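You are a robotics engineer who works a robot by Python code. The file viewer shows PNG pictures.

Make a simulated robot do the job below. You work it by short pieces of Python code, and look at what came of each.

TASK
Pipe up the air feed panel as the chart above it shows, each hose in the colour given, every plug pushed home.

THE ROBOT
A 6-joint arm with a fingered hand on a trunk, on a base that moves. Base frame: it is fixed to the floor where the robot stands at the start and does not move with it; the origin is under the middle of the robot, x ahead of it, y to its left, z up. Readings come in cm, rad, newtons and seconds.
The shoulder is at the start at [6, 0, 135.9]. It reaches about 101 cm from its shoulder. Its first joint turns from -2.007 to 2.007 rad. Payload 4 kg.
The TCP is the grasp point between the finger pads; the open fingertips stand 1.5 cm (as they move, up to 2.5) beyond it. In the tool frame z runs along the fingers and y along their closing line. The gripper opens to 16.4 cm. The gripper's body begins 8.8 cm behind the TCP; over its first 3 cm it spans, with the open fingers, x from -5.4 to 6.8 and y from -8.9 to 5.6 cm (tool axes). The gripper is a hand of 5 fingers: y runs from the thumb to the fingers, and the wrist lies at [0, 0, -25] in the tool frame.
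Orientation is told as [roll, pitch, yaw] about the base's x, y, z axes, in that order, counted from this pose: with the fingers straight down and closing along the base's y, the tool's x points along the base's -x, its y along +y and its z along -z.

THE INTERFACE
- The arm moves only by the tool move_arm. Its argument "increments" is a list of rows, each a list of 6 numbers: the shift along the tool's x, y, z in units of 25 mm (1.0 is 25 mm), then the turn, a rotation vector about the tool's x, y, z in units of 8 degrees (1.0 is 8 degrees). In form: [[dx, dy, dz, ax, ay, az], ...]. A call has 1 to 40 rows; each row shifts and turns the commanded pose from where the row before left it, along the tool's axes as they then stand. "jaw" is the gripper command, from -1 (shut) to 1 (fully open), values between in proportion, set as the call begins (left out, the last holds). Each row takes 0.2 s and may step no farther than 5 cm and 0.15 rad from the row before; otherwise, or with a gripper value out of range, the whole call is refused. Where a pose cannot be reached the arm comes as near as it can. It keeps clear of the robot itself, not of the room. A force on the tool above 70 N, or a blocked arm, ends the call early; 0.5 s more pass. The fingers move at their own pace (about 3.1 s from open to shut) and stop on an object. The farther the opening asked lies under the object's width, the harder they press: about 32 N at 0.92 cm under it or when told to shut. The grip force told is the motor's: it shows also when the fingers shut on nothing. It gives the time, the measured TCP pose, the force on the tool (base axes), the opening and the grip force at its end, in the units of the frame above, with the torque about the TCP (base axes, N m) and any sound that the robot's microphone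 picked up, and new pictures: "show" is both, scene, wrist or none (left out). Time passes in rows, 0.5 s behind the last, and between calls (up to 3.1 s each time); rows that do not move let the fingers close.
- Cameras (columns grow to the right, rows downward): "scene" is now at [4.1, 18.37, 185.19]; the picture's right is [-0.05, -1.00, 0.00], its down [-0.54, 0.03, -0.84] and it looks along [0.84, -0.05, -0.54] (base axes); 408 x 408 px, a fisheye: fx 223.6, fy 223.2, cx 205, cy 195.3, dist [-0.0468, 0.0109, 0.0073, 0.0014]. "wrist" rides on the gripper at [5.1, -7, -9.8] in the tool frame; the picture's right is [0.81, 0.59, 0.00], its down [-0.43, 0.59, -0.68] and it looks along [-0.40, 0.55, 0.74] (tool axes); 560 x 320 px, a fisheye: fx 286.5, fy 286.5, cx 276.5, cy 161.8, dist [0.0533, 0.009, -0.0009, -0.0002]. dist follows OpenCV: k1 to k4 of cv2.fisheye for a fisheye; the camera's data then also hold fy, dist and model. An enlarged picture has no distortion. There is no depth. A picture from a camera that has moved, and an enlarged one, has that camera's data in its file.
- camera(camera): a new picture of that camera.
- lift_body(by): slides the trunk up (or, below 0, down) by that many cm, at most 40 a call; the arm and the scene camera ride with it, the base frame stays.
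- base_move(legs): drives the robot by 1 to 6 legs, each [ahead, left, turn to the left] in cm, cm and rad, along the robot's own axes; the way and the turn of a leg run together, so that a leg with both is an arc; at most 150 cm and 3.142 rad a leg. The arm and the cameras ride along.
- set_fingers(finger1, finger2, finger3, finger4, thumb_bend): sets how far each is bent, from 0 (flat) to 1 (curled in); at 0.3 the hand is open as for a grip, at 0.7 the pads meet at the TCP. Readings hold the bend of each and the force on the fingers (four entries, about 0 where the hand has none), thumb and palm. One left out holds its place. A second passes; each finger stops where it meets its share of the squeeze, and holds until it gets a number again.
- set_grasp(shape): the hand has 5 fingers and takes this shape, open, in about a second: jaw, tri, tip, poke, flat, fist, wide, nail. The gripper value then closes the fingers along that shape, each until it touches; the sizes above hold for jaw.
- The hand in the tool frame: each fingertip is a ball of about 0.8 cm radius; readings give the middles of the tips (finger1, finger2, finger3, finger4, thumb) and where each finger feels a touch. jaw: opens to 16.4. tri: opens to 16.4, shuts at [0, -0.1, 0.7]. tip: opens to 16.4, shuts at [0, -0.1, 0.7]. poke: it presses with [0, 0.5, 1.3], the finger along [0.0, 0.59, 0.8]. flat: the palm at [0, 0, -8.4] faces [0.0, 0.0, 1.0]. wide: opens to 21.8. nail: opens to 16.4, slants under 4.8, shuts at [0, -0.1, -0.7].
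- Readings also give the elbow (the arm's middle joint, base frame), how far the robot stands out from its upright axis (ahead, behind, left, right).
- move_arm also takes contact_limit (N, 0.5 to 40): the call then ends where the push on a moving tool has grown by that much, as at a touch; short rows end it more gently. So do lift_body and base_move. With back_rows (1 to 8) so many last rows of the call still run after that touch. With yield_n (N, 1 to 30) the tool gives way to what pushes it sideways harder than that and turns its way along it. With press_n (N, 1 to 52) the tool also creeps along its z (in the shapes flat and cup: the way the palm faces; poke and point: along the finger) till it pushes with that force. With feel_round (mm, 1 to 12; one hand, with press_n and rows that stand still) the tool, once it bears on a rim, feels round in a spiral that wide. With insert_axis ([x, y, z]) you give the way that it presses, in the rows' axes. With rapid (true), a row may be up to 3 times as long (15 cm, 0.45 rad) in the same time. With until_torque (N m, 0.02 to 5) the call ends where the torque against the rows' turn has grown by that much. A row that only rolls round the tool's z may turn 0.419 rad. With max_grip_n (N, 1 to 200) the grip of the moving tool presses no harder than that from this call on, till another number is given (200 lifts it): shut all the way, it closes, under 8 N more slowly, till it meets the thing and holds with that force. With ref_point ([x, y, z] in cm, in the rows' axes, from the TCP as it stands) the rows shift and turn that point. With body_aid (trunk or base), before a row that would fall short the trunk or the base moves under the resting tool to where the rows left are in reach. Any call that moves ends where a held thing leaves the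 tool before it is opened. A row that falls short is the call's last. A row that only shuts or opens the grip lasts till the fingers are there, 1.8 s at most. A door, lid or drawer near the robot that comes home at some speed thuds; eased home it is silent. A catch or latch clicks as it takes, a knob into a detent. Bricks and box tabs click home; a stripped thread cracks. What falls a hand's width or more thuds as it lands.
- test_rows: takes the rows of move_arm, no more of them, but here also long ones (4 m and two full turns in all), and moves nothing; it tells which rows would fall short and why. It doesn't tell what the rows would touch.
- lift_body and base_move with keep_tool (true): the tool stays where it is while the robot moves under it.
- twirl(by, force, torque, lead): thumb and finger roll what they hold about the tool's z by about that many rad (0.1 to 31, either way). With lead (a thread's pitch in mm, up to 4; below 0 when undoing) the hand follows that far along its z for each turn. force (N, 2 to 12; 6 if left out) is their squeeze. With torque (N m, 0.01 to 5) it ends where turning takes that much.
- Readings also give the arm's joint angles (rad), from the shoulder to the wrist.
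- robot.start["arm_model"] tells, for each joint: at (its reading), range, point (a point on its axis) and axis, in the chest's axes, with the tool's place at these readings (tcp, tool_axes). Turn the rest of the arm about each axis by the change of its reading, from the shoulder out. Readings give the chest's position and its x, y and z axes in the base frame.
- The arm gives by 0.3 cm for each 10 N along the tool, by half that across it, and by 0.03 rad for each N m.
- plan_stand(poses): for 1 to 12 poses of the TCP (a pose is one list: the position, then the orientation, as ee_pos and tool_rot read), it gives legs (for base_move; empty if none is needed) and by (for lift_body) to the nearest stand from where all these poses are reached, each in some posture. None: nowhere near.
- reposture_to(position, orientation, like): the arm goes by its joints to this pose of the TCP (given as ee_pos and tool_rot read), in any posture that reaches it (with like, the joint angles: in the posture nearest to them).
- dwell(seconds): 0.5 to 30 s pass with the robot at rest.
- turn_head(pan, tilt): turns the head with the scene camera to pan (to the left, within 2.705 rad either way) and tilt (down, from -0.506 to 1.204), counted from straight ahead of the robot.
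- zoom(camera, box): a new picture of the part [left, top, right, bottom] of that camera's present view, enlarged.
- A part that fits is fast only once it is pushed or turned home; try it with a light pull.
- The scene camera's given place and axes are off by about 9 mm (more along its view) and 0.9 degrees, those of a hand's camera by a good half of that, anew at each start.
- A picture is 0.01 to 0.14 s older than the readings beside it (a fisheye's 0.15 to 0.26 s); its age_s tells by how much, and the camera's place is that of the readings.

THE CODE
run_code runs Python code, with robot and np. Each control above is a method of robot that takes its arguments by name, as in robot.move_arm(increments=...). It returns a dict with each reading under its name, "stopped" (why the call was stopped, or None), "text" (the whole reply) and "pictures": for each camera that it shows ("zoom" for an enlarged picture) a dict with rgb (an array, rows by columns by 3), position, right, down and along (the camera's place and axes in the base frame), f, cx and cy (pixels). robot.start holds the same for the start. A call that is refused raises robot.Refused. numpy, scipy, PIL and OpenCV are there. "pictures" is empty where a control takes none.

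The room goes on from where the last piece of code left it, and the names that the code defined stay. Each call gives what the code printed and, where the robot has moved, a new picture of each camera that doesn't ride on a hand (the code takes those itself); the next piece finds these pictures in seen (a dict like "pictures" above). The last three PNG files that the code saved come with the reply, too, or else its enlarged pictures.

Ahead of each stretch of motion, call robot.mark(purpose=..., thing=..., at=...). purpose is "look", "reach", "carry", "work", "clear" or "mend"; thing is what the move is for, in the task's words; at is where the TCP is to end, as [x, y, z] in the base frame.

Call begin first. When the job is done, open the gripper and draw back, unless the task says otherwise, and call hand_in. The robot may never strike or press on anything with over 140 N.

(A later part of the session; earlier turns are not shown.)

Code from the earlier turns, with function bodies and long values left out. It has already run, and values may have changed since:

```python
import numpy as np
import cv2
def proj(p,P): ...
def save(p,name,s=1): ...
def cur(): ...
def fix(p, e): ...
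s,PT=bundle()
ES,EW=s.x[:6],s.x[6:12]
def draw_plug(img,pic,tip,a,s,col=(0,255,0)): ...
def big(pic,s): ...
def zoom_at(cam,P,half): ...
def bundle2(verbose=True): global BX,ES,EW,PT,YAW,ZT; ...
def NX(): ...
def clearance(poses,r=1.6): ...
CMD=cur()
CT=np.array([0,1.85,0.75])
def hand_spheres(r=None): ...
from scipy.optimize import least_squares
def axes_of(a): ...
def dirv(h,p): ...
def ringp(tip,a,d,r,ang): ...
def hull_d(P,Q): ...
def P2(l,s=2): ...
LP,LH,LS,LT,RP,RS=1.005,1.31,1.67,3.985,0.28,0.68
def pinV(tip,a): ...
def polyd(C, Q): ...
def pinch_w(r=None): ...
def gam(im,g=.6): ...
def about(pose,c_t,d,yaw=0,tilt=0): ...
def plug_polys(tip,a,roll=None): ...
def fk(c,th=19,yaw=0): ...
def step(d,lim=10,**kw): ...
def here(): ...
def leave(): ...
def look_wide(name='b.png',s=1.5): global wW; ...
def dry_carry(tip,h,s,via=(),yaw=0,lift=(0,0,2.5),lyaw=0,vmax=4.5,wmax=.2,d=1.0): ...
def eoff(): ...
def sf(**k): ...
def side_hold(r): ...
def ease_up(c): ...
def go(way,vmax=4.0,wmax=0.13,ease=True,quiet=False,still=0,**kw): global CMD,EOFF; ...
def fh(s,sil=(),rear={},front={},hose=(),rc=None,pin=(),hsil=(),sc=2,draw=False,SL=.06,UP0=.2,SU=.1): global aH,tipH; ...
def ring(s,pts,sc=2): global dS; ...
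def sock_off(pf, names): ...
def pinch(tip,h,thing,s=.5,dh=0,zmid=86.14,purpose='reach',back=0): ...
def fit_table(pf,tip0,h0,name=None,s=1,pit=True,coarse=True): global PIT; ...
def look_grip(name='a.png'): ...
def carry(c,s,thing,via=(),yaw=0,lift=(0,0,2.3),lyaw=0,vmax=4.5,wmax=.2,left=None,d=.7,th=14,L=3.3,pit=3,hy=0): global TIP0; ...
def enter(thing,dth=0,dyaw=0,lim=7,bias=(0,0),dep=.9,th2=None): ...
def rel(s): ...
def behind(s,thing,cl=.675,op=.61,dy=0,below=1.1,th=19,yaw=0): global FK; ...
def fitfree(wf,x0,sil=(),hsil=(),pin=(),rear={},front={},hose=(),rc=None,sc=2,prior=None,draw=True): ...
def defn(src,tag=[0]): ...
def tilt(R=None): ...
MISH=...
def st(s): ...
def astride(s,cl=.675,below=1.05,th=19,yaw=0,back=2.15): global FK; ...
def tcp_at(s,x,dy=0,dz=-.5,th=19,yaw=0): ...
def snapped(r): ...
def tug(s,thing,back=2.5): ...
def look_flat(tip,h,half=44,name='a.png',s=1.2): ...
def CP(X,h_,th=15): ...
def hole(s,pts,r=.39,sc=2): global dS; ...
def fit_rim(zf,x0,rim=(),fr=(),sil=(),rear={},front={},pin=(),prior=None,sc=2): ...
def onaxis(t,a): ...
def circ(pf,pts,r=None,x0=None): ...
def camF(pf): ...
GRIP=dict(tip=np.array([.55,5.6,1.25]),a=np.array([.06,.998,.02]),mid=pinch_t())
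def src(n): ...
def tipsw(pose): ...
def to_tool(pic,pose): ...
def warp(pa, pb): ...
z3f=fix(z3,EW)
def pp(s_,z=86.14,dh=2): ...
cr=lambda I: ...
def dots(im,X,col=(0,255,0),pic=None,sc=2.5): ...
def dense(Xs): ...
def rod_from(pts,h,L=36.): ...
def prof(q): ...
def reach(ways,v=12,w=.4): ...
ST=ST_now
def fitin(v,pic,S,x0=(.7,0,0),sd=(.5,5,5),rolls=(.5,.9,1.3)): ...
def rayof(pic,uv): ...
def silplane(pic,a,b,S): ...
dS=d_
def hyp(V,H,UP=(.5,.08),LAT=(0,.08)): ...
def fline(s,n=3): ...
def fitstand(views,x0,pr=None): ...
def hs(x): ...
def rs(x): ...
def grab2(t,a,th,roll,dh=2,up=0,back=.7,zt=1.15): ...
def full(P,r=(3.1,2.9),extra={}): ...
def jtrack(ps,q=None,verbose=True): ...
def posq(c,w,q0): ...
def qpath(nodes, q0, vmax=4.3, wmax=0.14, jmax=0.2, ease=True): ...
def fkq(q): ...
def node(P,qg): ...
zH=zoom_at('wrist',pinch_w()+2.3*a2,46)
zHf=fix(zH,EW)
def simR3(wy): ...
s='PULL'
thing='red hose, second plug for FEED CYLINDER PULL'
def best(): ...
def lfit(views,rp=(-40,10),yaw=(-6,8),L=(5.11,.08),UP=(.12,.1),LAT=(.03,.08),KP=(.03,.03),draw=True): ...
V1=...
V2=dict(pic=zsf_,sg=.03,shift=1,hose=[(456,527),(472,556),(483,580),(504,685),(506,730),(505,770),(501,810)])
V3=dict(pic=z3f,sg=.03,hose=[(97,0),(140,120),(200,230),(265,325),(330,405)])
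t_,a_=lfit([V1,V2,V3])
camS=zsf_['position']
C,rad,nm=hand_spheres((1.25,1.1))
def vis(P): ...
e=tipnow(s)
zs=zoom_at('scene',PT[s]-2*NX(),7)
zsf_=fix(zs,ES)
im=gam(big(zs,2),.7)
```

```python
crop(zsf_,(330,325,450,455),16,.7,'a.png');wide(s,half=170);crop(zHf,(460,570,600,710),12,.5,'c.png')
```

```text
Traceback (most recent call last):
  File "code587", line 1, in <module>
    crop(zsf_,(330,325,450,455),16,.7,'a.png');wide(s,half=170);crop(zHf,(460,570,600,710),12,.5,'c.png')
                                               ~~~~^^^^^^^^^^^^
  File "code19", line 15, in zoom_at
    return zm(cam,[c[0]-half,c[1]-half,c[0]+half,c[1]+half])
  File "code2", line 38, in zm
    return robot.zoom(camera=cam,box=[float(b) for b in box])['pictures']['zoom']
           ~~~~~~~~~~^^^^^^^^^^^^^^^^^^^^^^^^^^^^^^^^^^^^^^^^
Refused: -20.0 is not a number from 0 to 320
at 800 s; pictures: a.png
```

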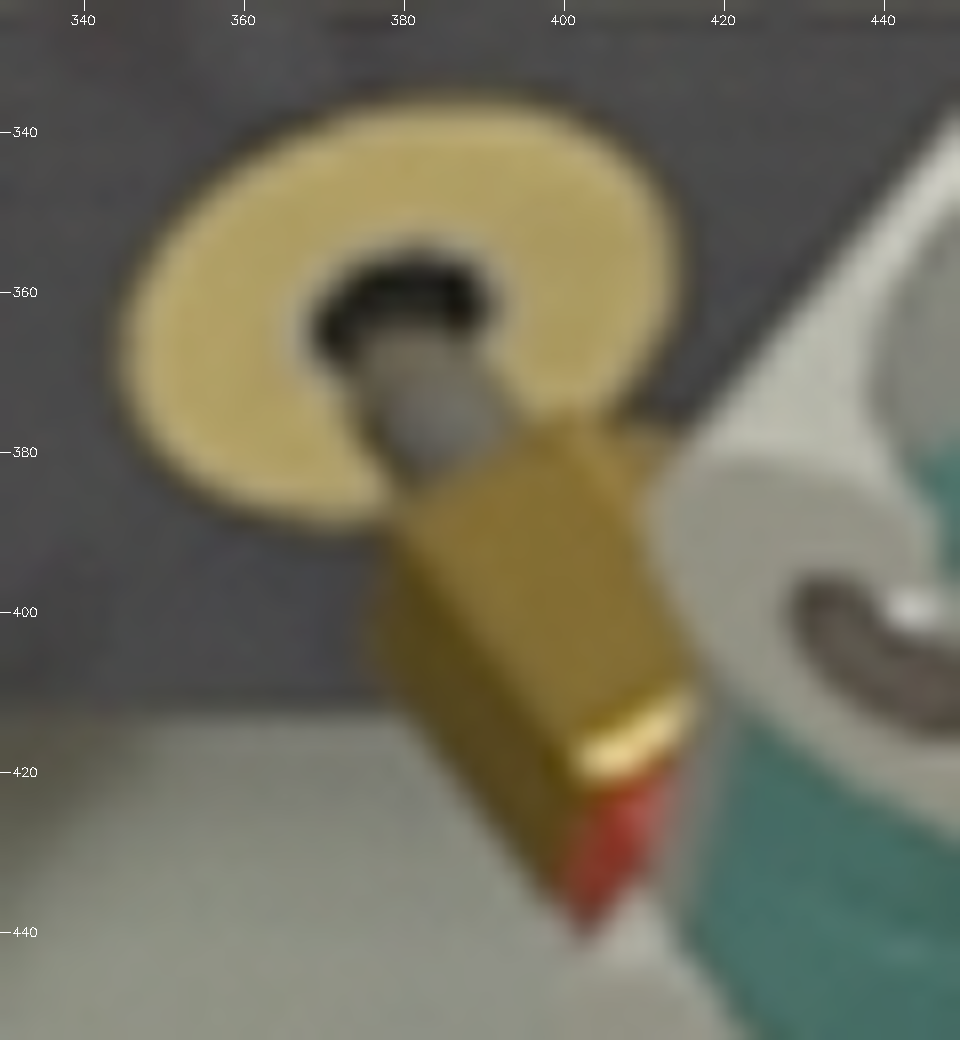

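```python
wide(s,half=140);crop(zHf,(460,570,600,710),12,.5,'c.png')
w=robot.camera(camera='wrist')['pictures']['wrist'];save(gam(big(w,2),.7),'a.png')
```

```text
at 800 s; pictures: b.png, c.png, a.png
```

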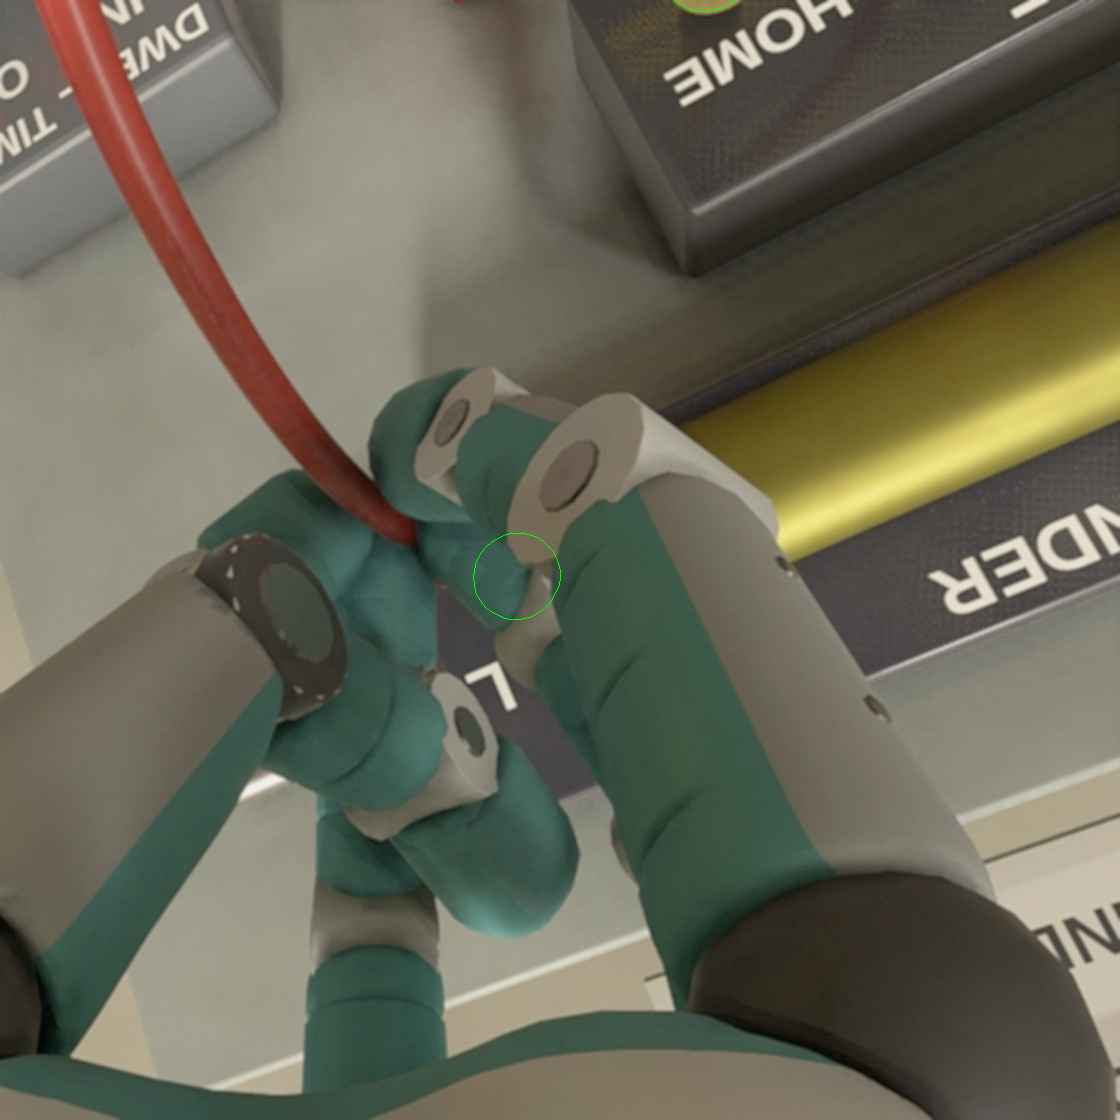

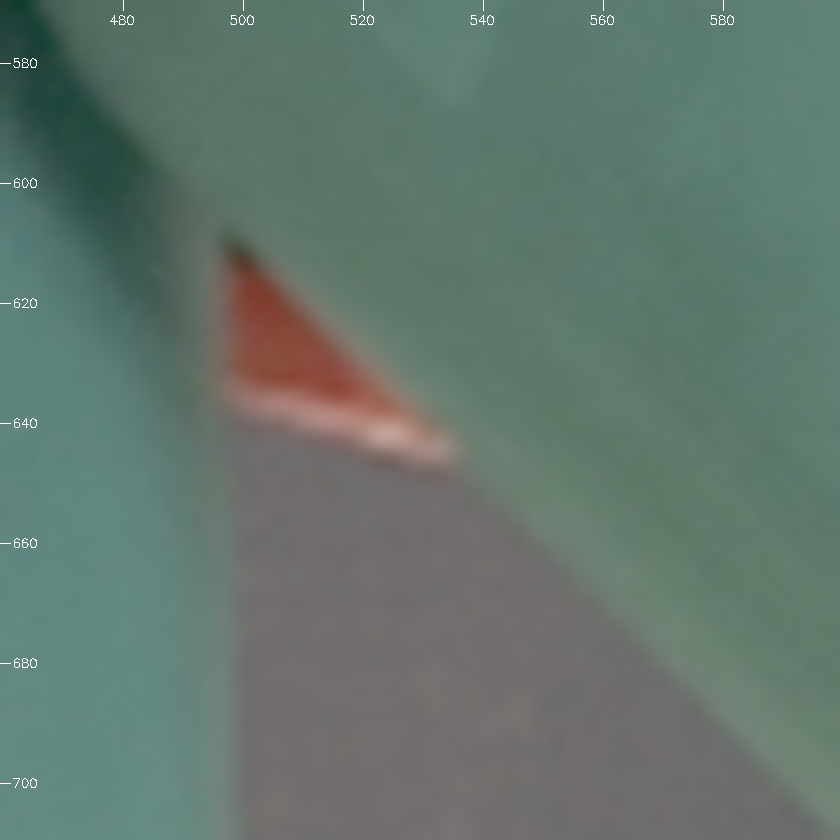

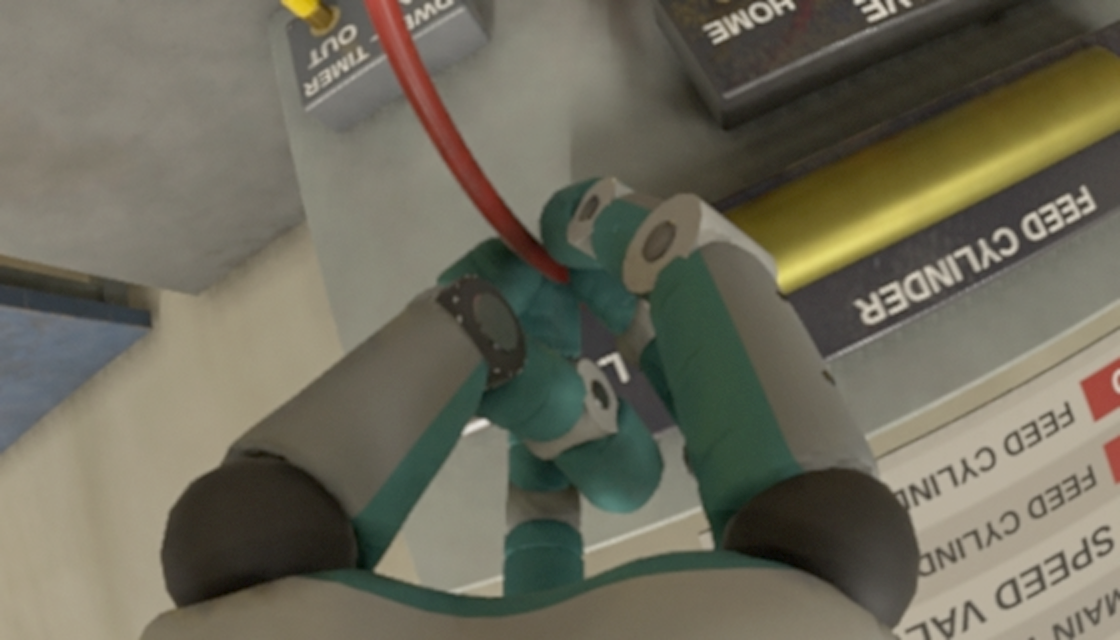

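```python
sh=np.array([381.3-380,360.7-362.5])
pin=[tuple(np.array(q)+sh) for q in [(372,371),(374,365),(381,363),(389,368),(394,375),(379,384)]]
hs=[tuple(np.array(q)+sh) for q in [(388,384),(400,374),(410,377),(376,403),(386,420),(398,436)]]
hs=[tuple(np.array(q)+sh) for q in [(400,374),(410,377),(376,403),(386,420),(398,436)]]
ho=[tuple(np.array(q)+sh) for q in [(524,610),(535,680),(539,760)]]
t_,a_=lfit([dict(pic=zHf,sil=[(499,638),(515,643),(533,648)],hose=[(40,95),(150,240),(260,360)]),dict(pic=zsf_,sg=.03,pin=pin,hsil=hs,hose=ho[:1])],rp=(-40,10),yaw=(-5,8))
save(gam(big(zsf_,2),.7),'a.png')
```

```text
tip [ 84.8  -16.73 115.22] head 12.8 (in hand 1.5) pitch 5.7 L 5.19 lat 0.00 up 0.13 rms 0.66 sd [0.15 0.09 0.14 1.34 1.81] k [ 0.028 -0.098 -0.003  0.     0.023  0.001  0.   ] shift [0. 0. 0. 0.]
   tip in tool [0.2  5.15 3.81] rel pitch -33.4 [-0.77  0.49  0.53]
at 800 s; pictures: b.png, c.png, a.png
```

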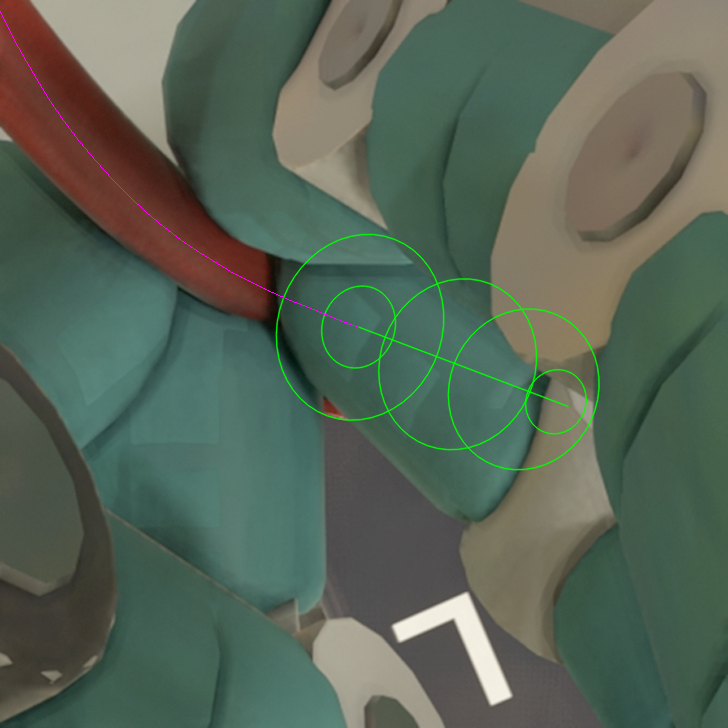

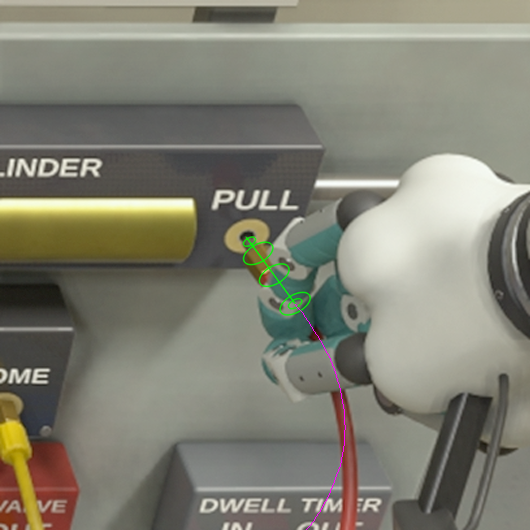

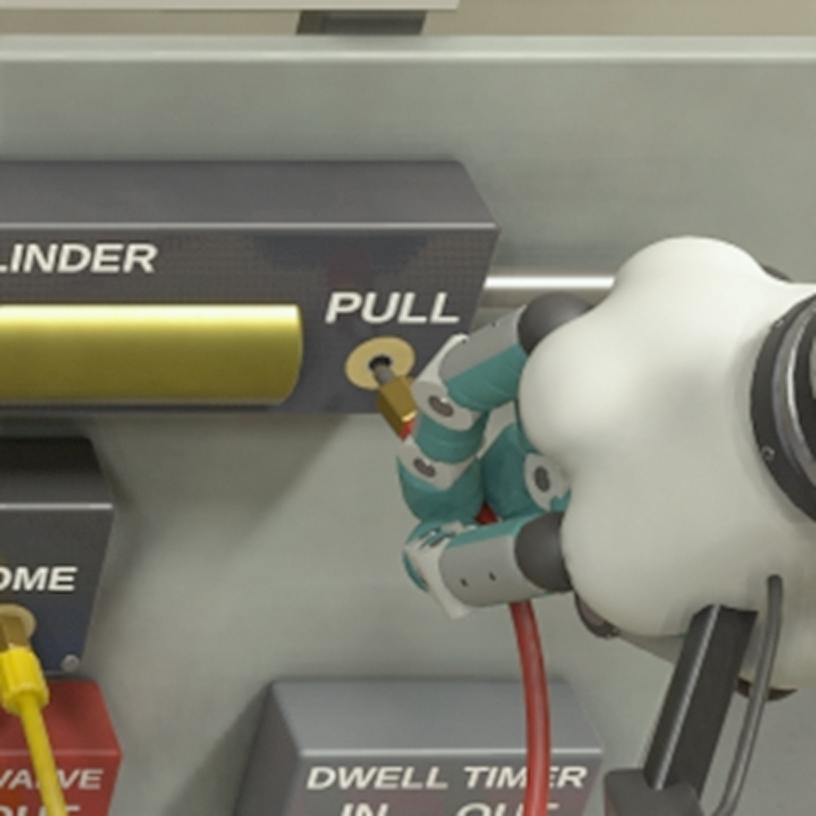

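```python
zq=zoom_at('scene',PT[s]-2*NX(),6);zqf=fix(zq,ES);print(zq['rgb'].shape,zq['f'],zsf_['f'])
c=proj(zqf,PT[s]-1.5*NX());print(c)
im=gam(big(zq,5),.75);c5=((c+.5)*5).astype(int)
sub=im[c5[1]-400:c5[1]+400,c5[0]-400:c5[0]+400].copy();save(sub,'a.png')
im2=im.copy();draw_plug(im2,zqf,t_,a_,5);A48=np.linspace(0,2*np.pi,49)
cv2.polylines(im2,[np.round((proj(zqf,ringp(PT[s],NX(),0,.3,A48))+.5)*5).astype(np.int32)],False,(255,0,255),1)
save(im2[c5[1]-400:c5[1]+400,c5[0]-400:c5[0]+400].copy(),'b.png');print(c5-400)
```

```text
(408, 408, 3) 1522.0 1522.0
[199.609 197.751]
[600 591]
at 800 s; pictures: a.png, b.png
```

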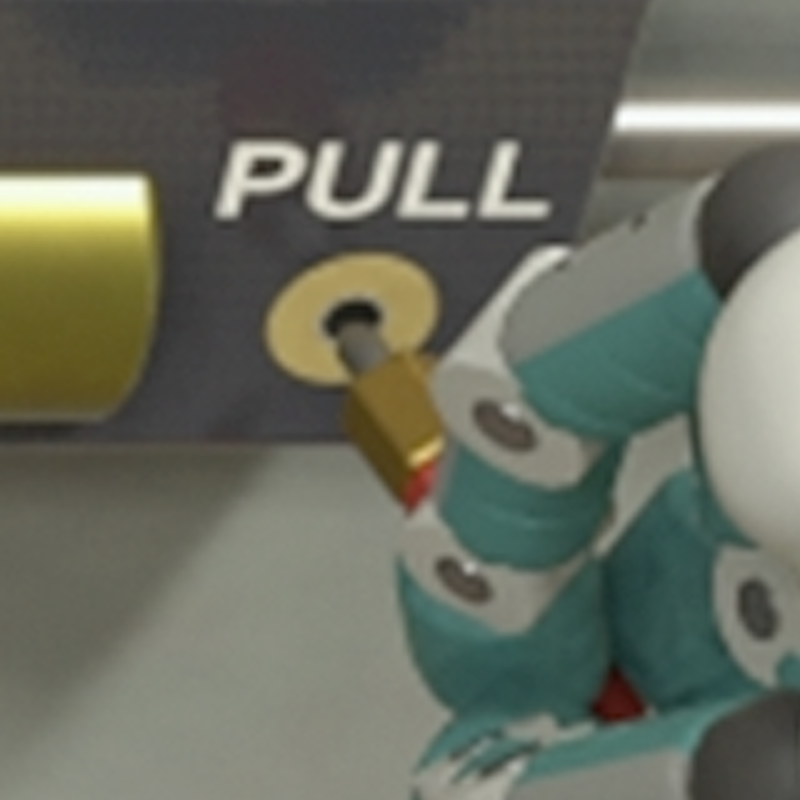

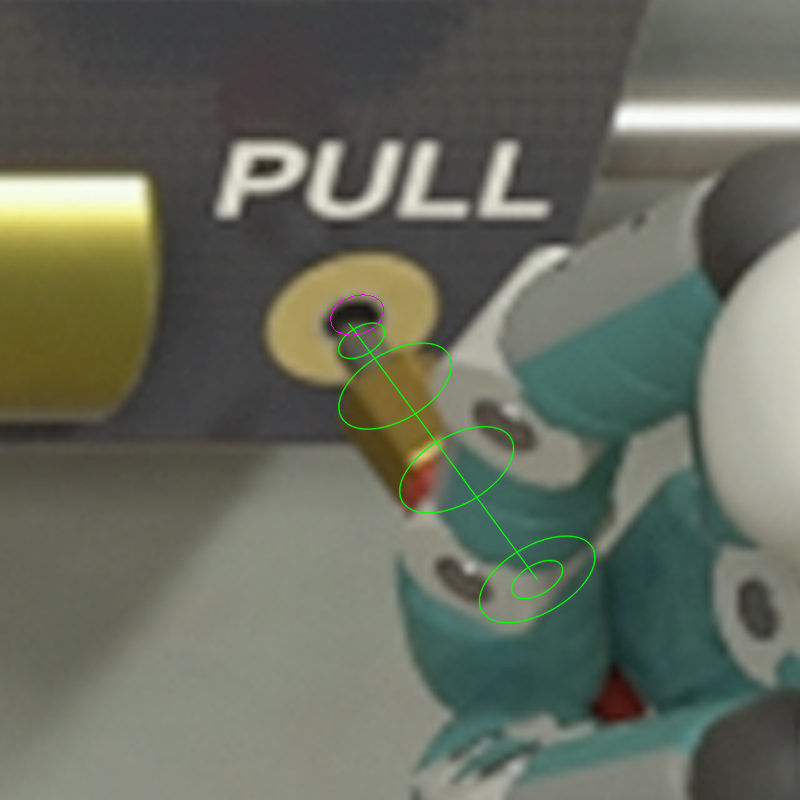

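```python
setgrip(t_,a_)
e=tipnow(s);print(e)
for yw,dt in[(-4,2),(-7,3),(-10,3)]:
    mv=(-.45-e@NX())*NX()-(e-(e@NX())*NX());P=about(CMD,GRIP['tip'],mv,yw,dt)
    print(yw,dt,np.round(P[0],2),clearance([P,(P[0]+1.7*NX(),P[1])],(1.,1.)),jtrack([P,(P[0]+1.7*NX(),P[1])]))
st(s)
```

```text
[-0.774  0.489  0.53 ]
  end [ 0.41  0.28  1.92  0.73  0.46 -1.11] min|j5| 0.46 max step [0.04 0.04 0.05 0.13 0.04 0.2 ] margin 0.56
-4 2 [ 78.55 -18.15 114.73] {'table': (27.99, 'f1', 0), 'panel': (6.41, 'f3', 1), 'blocks': (3.01, 'f3', 1), 'barrel': (3.07, 'f2', 1)} [[ 0.466  0.253  0.     1.976  0.89   0.501 -1.342]
 [ 0.428  0.246  0.     1.976  0.758  0.459 -1.146]
 [ 0.414  0.285  0.     1.923  0.731  0.462 -1.106]]
  end [ 0.39  0.27  1.93  0.63  0.44 -0.96] min|j5| 0.43 max step [0.06 0.04 0.05 0.23 0.07 0.35] margin 0.55
-7 3 [ 78.52 -17.82 114.84] {'table': (28.1, 'f1', 1), 'panel': (6.49, 'f3', 1), 'blocks': (3.09, 'f3', 1), 'barrel': (2.94, 'f2', 1)} [[ 0.466  0.253  0.     1.976  0.89   0.501 -1.342]
 [ 0.403  0.235  0.     1.98   0.663  0.432 -0.996]
 [ 0.39   0.274  0.     1.927  0.634  0.437 -0.956]]
  end [ 0.37  0.26  1.94  0.57  0.4  -0.84] min|j5| 0.39 max step [0.08 0.04 0.05 0.29 0.11 0.46] margin 0.54
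-10 3 [ 78.5  -17.49 114.84] {'table': (28.1, 'f1', 1), 'panel': (6.6, 'f3', 1), 'blocks': (3.2, 'f3', 1), 'barrel': (2.81, 'f2', 1)} [[ 0.466  0.253  0.     1.976  0.89   0.501 -1.342]
 [ 0.382  0.224  0.     1.995  0.604  0.394 -0.883]
 [ 0.369  0.263  0.     1.942  0.573  0.4   -0.842]]
   tips [[0.96, 0.91, 0.92], [-0.82, 0.85, 0.79]] touch [0, 0] bend [0.66, 0.67] rel [-5.85 -0.53  0.12] tcp -7.02 th 39.1
at 800 s; pictures: none, as the robot has not moved
```

```python
def sc_look(name='b.png',name2='c.png'):
    global zq,zqf,c5
    zq=zoom_at('scene',PT[s]-2*NX(),6);zqf=fix(zq,ES);c=proj(zqf,PT[s]-1.5*NX())
    im=gam(big(zq,5),.75);c5=((c+.5)*5).astype(int)-400
    save(im[c5[1]:c5[1]+800,c5[0]:c5[0]+800].copy(),name)
    p,R=cur();im2=im.copy();draw_plug(im2,zqf,p+R@GRIP['tip'],R@GRIP['a'],5)
    cv2.polylines(im2,[np.round((proj(zqf,ringp(PT[s],NX(),0,.3,A48))+.5)*5).astype(np.int32)],False,(255,0,255),1)
    save(im2[c5[1]:c5[1]+800,c5[0]:c5[0]+800].copy(),name2);print('c5',c5)
aim2(s,thing,[],d=.5,yaw=-8,dt=2.5);st(s);print(ST['wrist_force'])
sc_look()
```

```text
t 801.5 5 | stop:  | pos [78.656, -17.534, 114.712] err [ 0.2   0.17 -0.07] F [0.1, -0.5, -0.5] ff [0.0, 0.0, 0.0, 0.1, 0.0] j6 0.407 []
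   dS [0. 0. 0.]
   tip [-0.52  0.11  0.05]
   no ring
   tips [[0.96, 0.91, 0.92], [-0.82, 0.85, 0.79]] touch [0, 0] bend [0.66, 0.67] rel [-5.7  -0.2  -0.13] tcp -6.90 th 36.7
[0.1, -0.5, -0.5]
c5 [601 587]
at 801 s; pictures: scene, a.png, b.png, c.png
```

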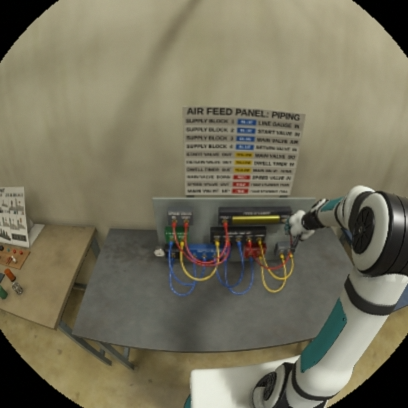

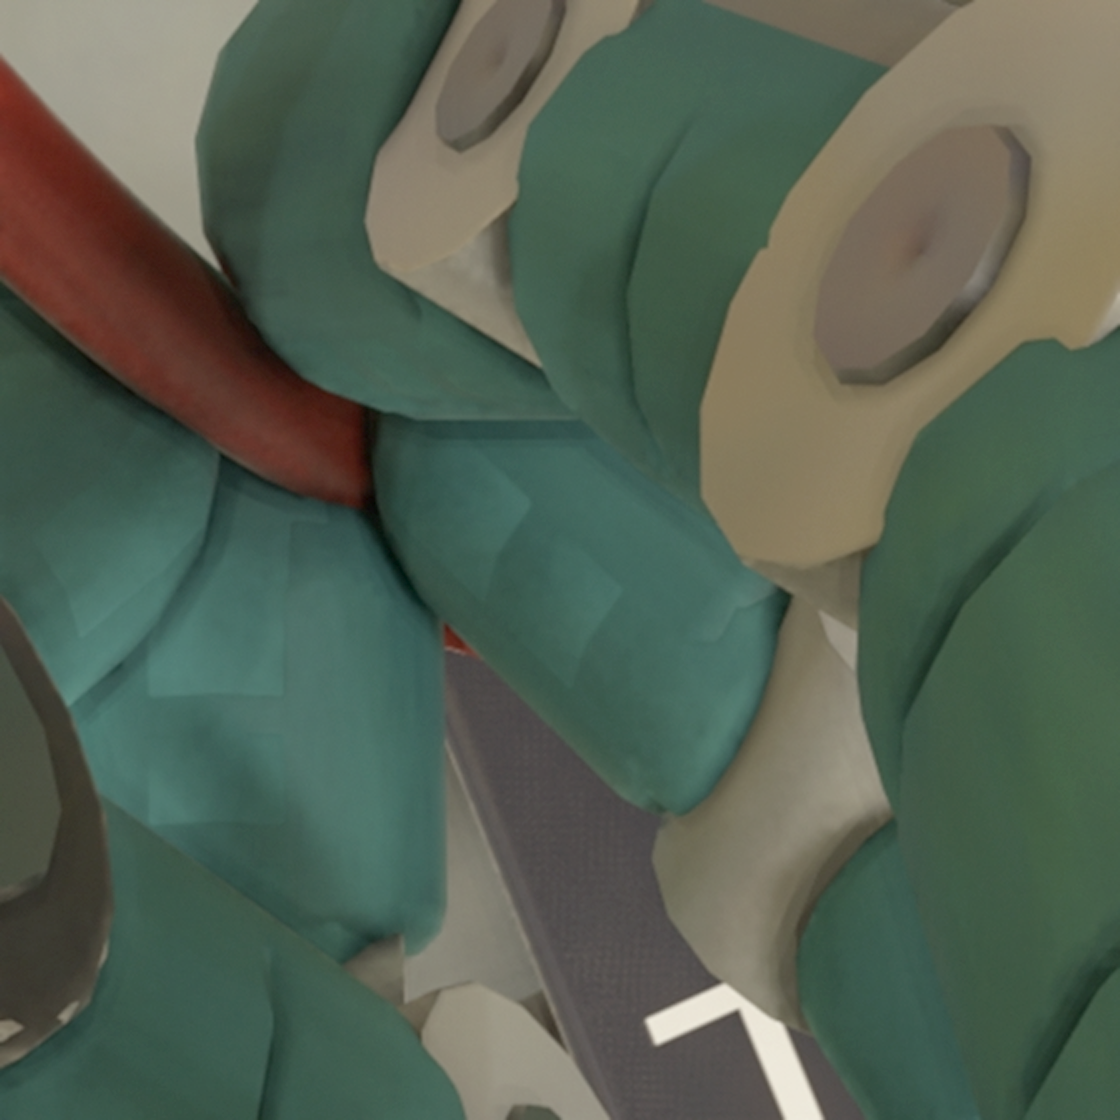

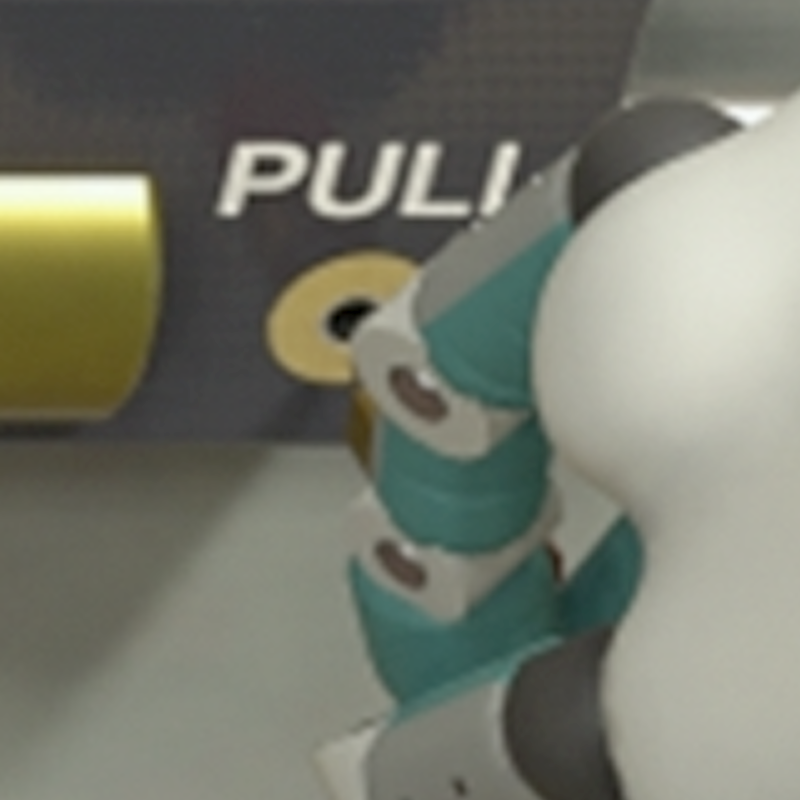

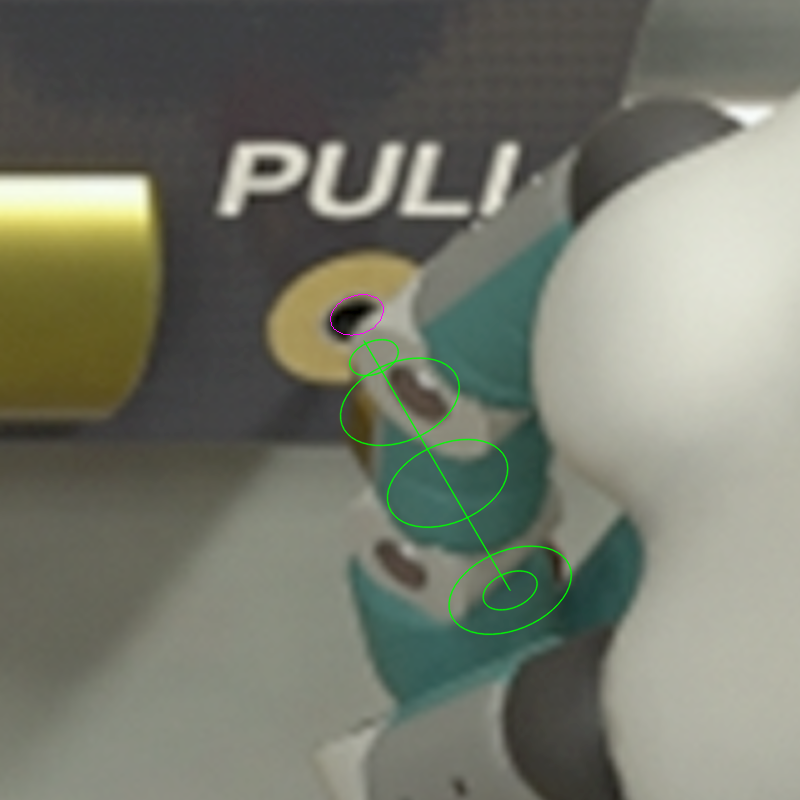

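```python
d=feed(s,thing,gain=.9,dep=.75);print(d,ST['wrist_force'])
sc_look()
```

```text
t 803.1 6 | stop: stopped in row 6: the force on the tool changed by as much as was aske | pos [79.269, -17.723, 114.709] err [0. 0. 0.] F [-4.0, 0.4, 0.1] ff [0.0, 0.0, 0.0, 0.1, 0.1] j6 0.41 []
   tips [[0.94, 0.85, 0.75], [-0.83, 0.67, 0.84]] touch [0, 0] bend [0.67, 0.68] rel [-5.22 -0.41 -0.16] tcp -6.29 th 36.6
   no ring
   tip by fingers [-0.04 -0.1   0.01]
-0.03474698193598349 [-4.0, 0.4, 0.1]
c5 [604 590]
at 803 s; pictures: scene, a.png, b.png, c.png
```

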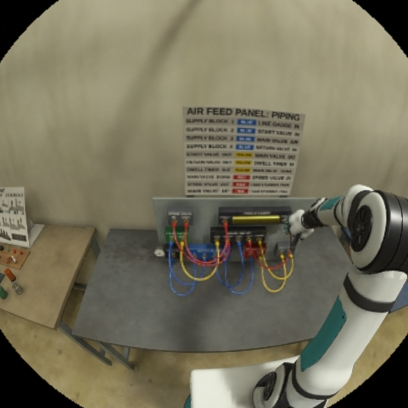

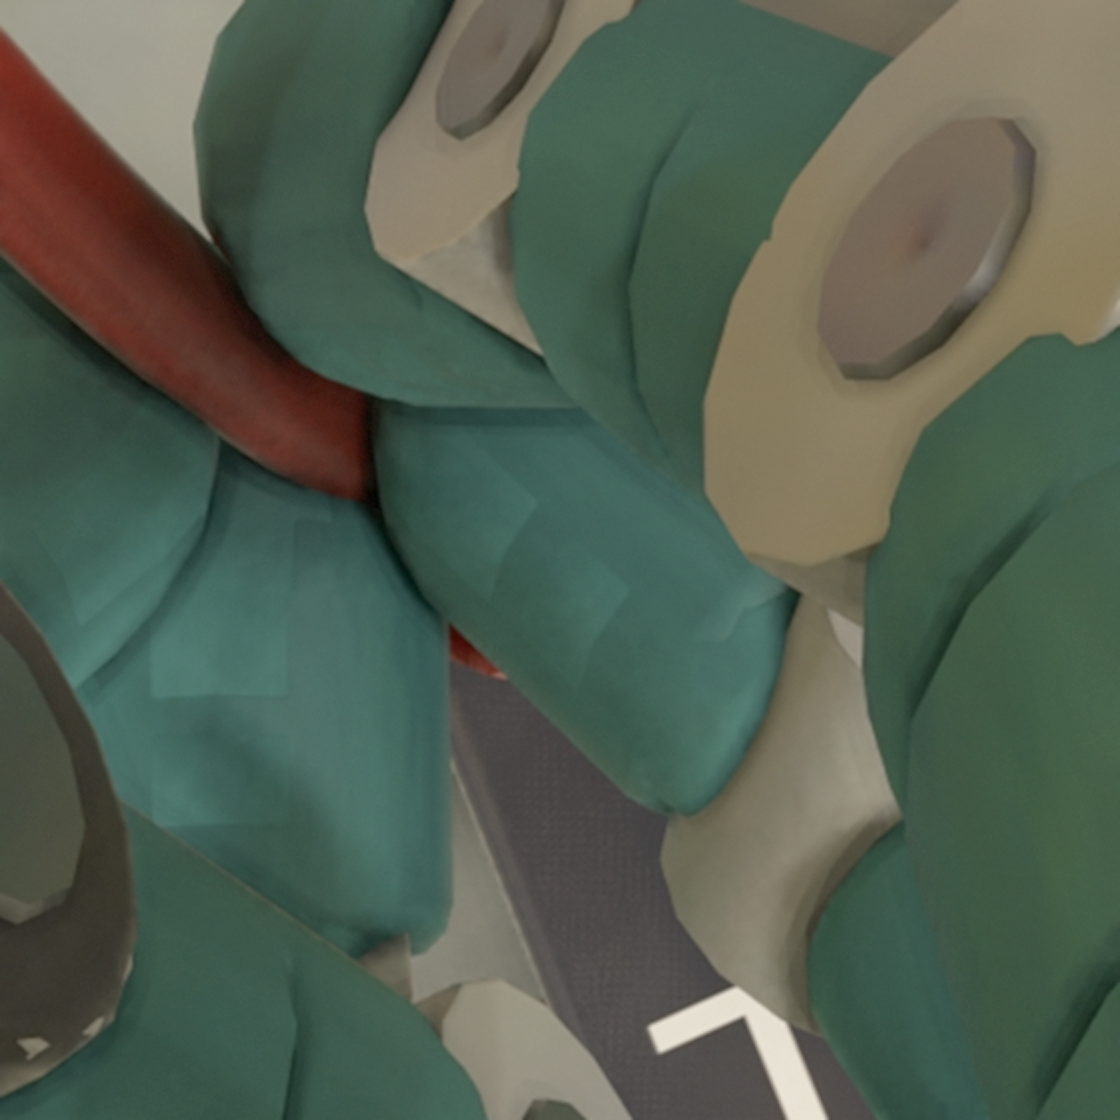

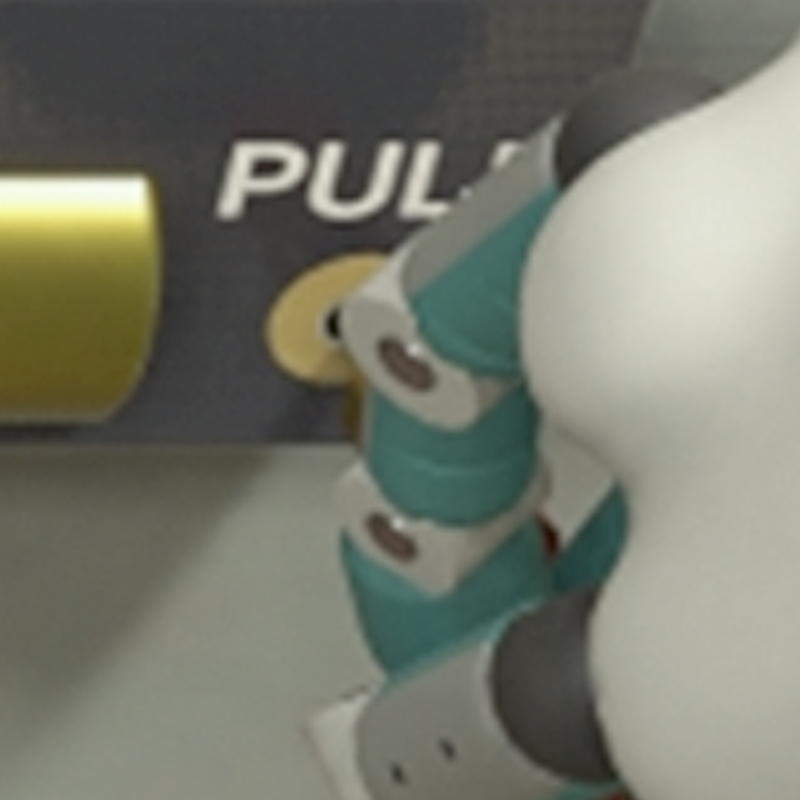

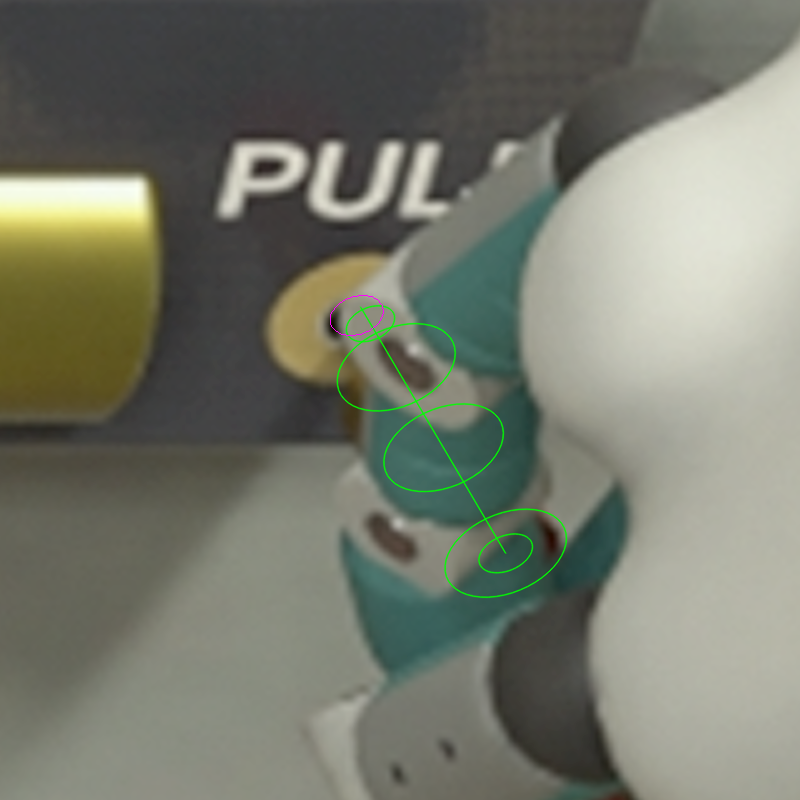

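```python
zq_c=zq;zqf_c=zqf;zH_c=zHf
acc=[]
for i in range(8):
    z=zoom_at('scene',PT[s]-2*NX(),6);acc.append(z['rgb'].astype(float))
zq['rgb']=np.mean(acc,0).astype(np.uint8)
crop(zq,[340,320,440,460],k=14,g=.6,name='a.png')
crop(zsf_,[340,320,440,460],k=14,g=.6,name='b.png')
crop(zH,[400,580,600,760],k=8,g=.6,name='c.png')
print(proj(zqf,PT[s])*2,ST['wrist_force'],ST.get('wrist_torque'))
```

```text
[383.135 361.019] [-4.0, 0.4, 0.1] None
at 803 s; pictures: a.png, b.png, c.png
```

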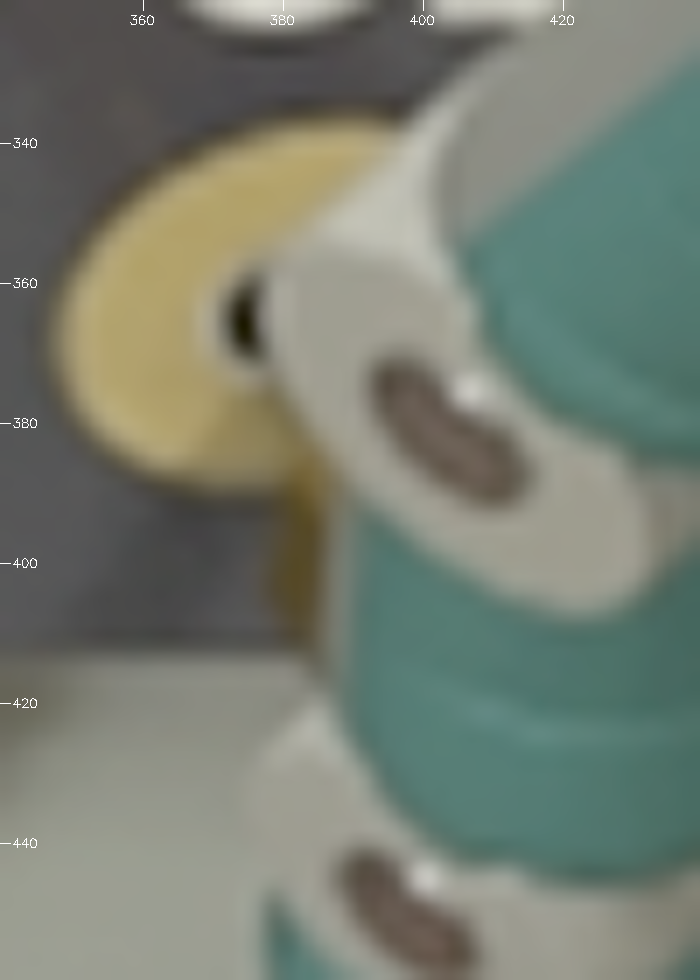

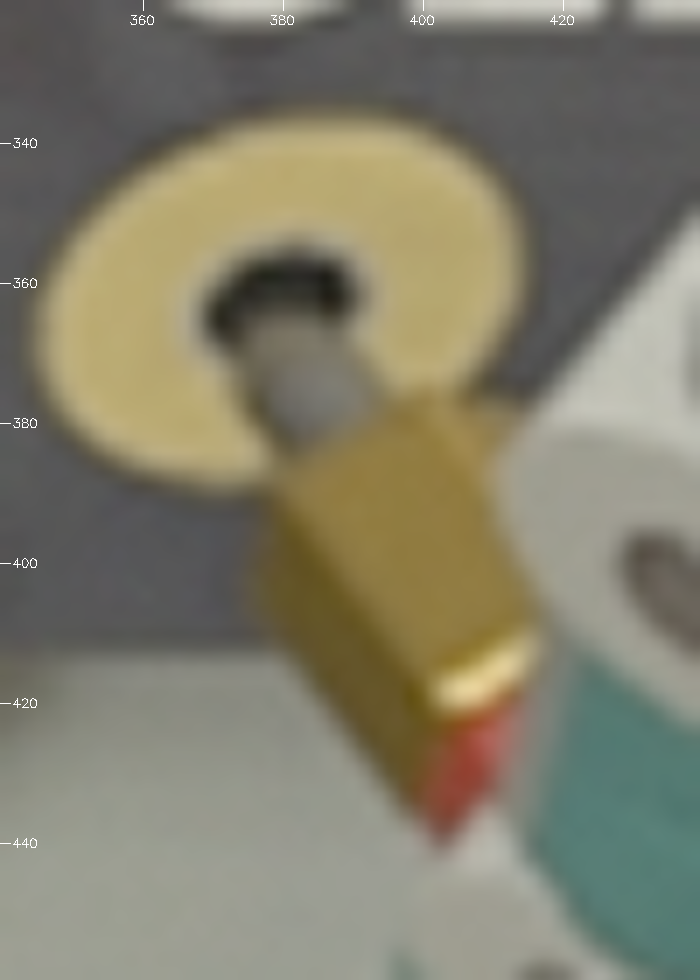

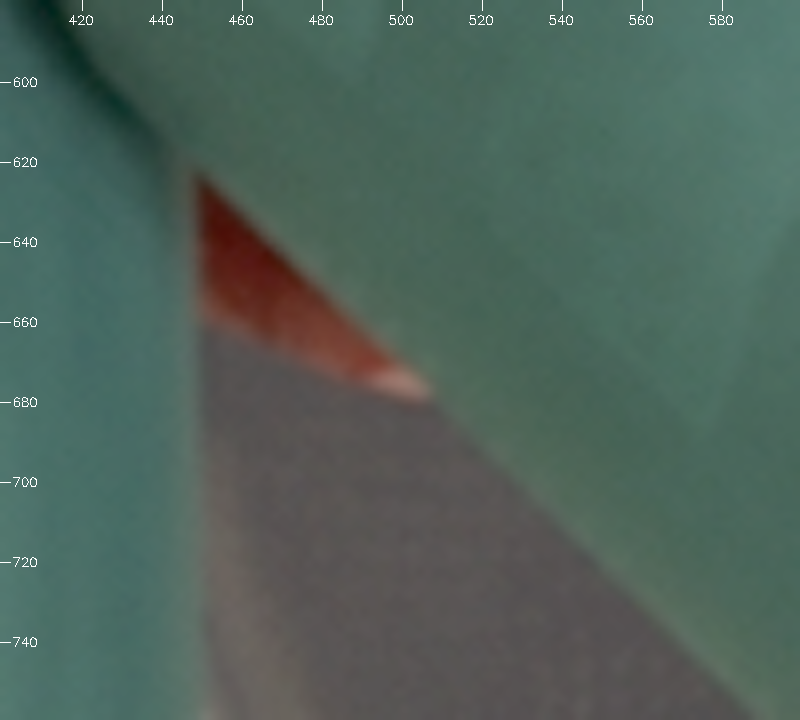

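```python
print(LP,LH,LT,RS)
# ring centres in both scene pictures
def ringfit(zf,pts):
    f=lambda o: polyd(proj(zf,ringp(PT[s],NX(),0,o[2],A48))+o[:2]/2,P2(pts,2))
    return least_squares(f,[0,0,1.1]).x
r0=ringfit(zsf_,[(344,366),(352,349),(368,338),(385,335),(402,339),(414,352),(411,368),(370,390),(353,384)])
r1=ringfit(zqf,[(346.5,367),(354,350),(370,339),(388,336),(372,390),(355,384)])
print(r0,r1)
def fitv(zf,off,fr,re,hs,pin,x0,pri,wr=None):
    pxcm=zf['f']/np.linalg.norm(zf['position']-PT[s])
    def rs(x):
        tip=PT[s]+x[:3];a=dirv(x[3],x[4]);o=[]
        for d,D in((LP,fr),(LP+LH,re)):
            for k,uv in D.items(): o.append((proj(zf,ringp(tip,a,d,RS,x[5]+k*np.pi/3))[0]-P2(np.array(uv)-off,2))/pxcm/.04)
        if hs: o.append(hull_d(proj(zf,plug_polys(tip,a,x[5])[1]),P2(np.array(hs)-off,2))/pxcm/.03)
        if pin: o.append(hull_d(proj(zf,pinV(tip,a)),P2(np.array(pin)-off,2))/pxcm/.04)
        if wr: o.append(hull_d(proj(wr[0],plug_polys(tip,a,x[5])[0]),P2(wr[1],2))/(wr[0]['f']/14)/.04)
        o.append(pri(tip,a,x));return np.concatenate([np.ravel(q) for q in o])
    b=least_squares(rs,x0,loss='soft_l1');print(np.round(b.x,2),'cost %.2f'%b.cost,'sd',np.round(np.sqrt(np.diag(np.linalg.inv(b.jac.T@b.jac+1e-4*np.eye(6)))),2));return b.x
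for k in range(6): print(k,np.round(2*proj(zsf_,ringp(t_,a_,LP,RS,.9+k*np.pi/3))[0]+.5,1),np.round(2*proj(zsf_,ringp(t_,a_,LP+LH,RS,.9+k*np.pi/3))[0]+.5,1))
```

```text
1.005 1.31 3.985 0.68
[-2.481  1.6    1.008] [-1.884  1.169  1.011]
0 [388.6 378.4] [413.2 411.9]
1 [410.9 372.4] [435.8 405.8]
2 [419.  383.5] [443.8 416.8]
3 [404.9 400.4] [429.4 433.8]
4 [382.7 406.3] [407.  439.9]
5 [374.5 395.4] [398.8 429. ]
at 803 s; pictures: none, as the robot has not moved
```

```python
p,R=cur();mid=pinch_w()-PT[s];hd=hhead();th=tilt();print(mid,hd,th,np.degrees(YAW))
mid0=np.array([-5.85,-.53,.12])
def pri0(tip,a,x):
    e=PT[s]+mid0-tip;l,u=axes_of(a);return [(-e@a-5.15)/.15,(e@l)/.12,(e@u-.1)/.15]
xa=fitv(zsf_,r0[:2],{4:(375.5,402),5:(379.5,389),0:(400.5,374.5)},{5:(402,421),4:(398.5,436)},[(410,377),(386,420)],[(372,371),(374,365),(389,368),(394,375),(379,384)],[-.77,.49,.53,11,5,1.35],pri0)
def pri1(tip,a,x):
    e=pinch_w()-tip;l,u=axes_of(a);return [(x[0]-0)/.05,(e@l)/.12,(e@u-.1)/.15,(x[5]-xa[5])/.1]
xb=fitv(zqf,r1[:2],{4:(378,402),5:(381.5,388)},{},[(385,416)],None,[0,-.1,-.1,4,3,xa[5]],pri1)
xb2=fitv(zqf,r1[:2],{4:(378,402),5:(381.5,388)},{},[(385,416)],None,[0,-.1,-.1,4,3,xa[5]],pri1,wr=(zH_c,[(450,660),(490,675),(507,679)]))
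print((PT[s]+xb[:3]-pinch_w())@dirv(*xb[3:5]))
```

```text
[-5.22  -0.411 -0.162] 2.0938671228411083 36.61166254824595 -1.444686076428533
[-0.8   0.47  0.55 11.33  5.79  1.48] cost 4.69 sd [0.12 0.08 0.12 1.11 1.57 0.04]
[-0.01 -0.17 -0.24  2.6   1.    1.48] cost 1.71 sd [0.05 0.07 0.12 1.82 2.71 0.06]
[-0.01 -0.14 -0.28  3.56 -1.2   1.49] cost 2.60 sd [0.05 0.07 0.12 1.86 2.11 0.06]
5.2170967514901685
at 803 s; pictures: none, as the robot has not moved
```

```python
MISH.append('PULL: pin touched face 4 N on first try')
r=peck(s,thing,.14,.2,fw=.7,lim=5.5,bk=.6)
print(ST['wrist_force']);sc_look()
crop(zq,[340,320,440,460],k=14,g=.6,name='c.png')
```

```text
t 805.4 9 | stop: stopped in row 9: the force on the tool changed by as much as was aske | pos [79.714, -17.624, 114.902] err [0. 0. 0.] F [-3.5, -0.5, -0.2] ff [0.1, 0.0, 0.0, 0.0, 0.0] j6 0.415 []
   tips [[0.9, 0.79, 0.85], [-0.83, 0.67, 0.84]] touch [0, 0] bend [0.67, 0.68] rel [-4.77 -0.33 -0.03] tcp -5.84 th 36.6
   ring off [ 0.006 -0.077] pts 2 / 8
[-3.5, -0.5, -0.2]
c5 [604 590]
at 805 s; pictures: scene, a.png, b.png, c.png
```

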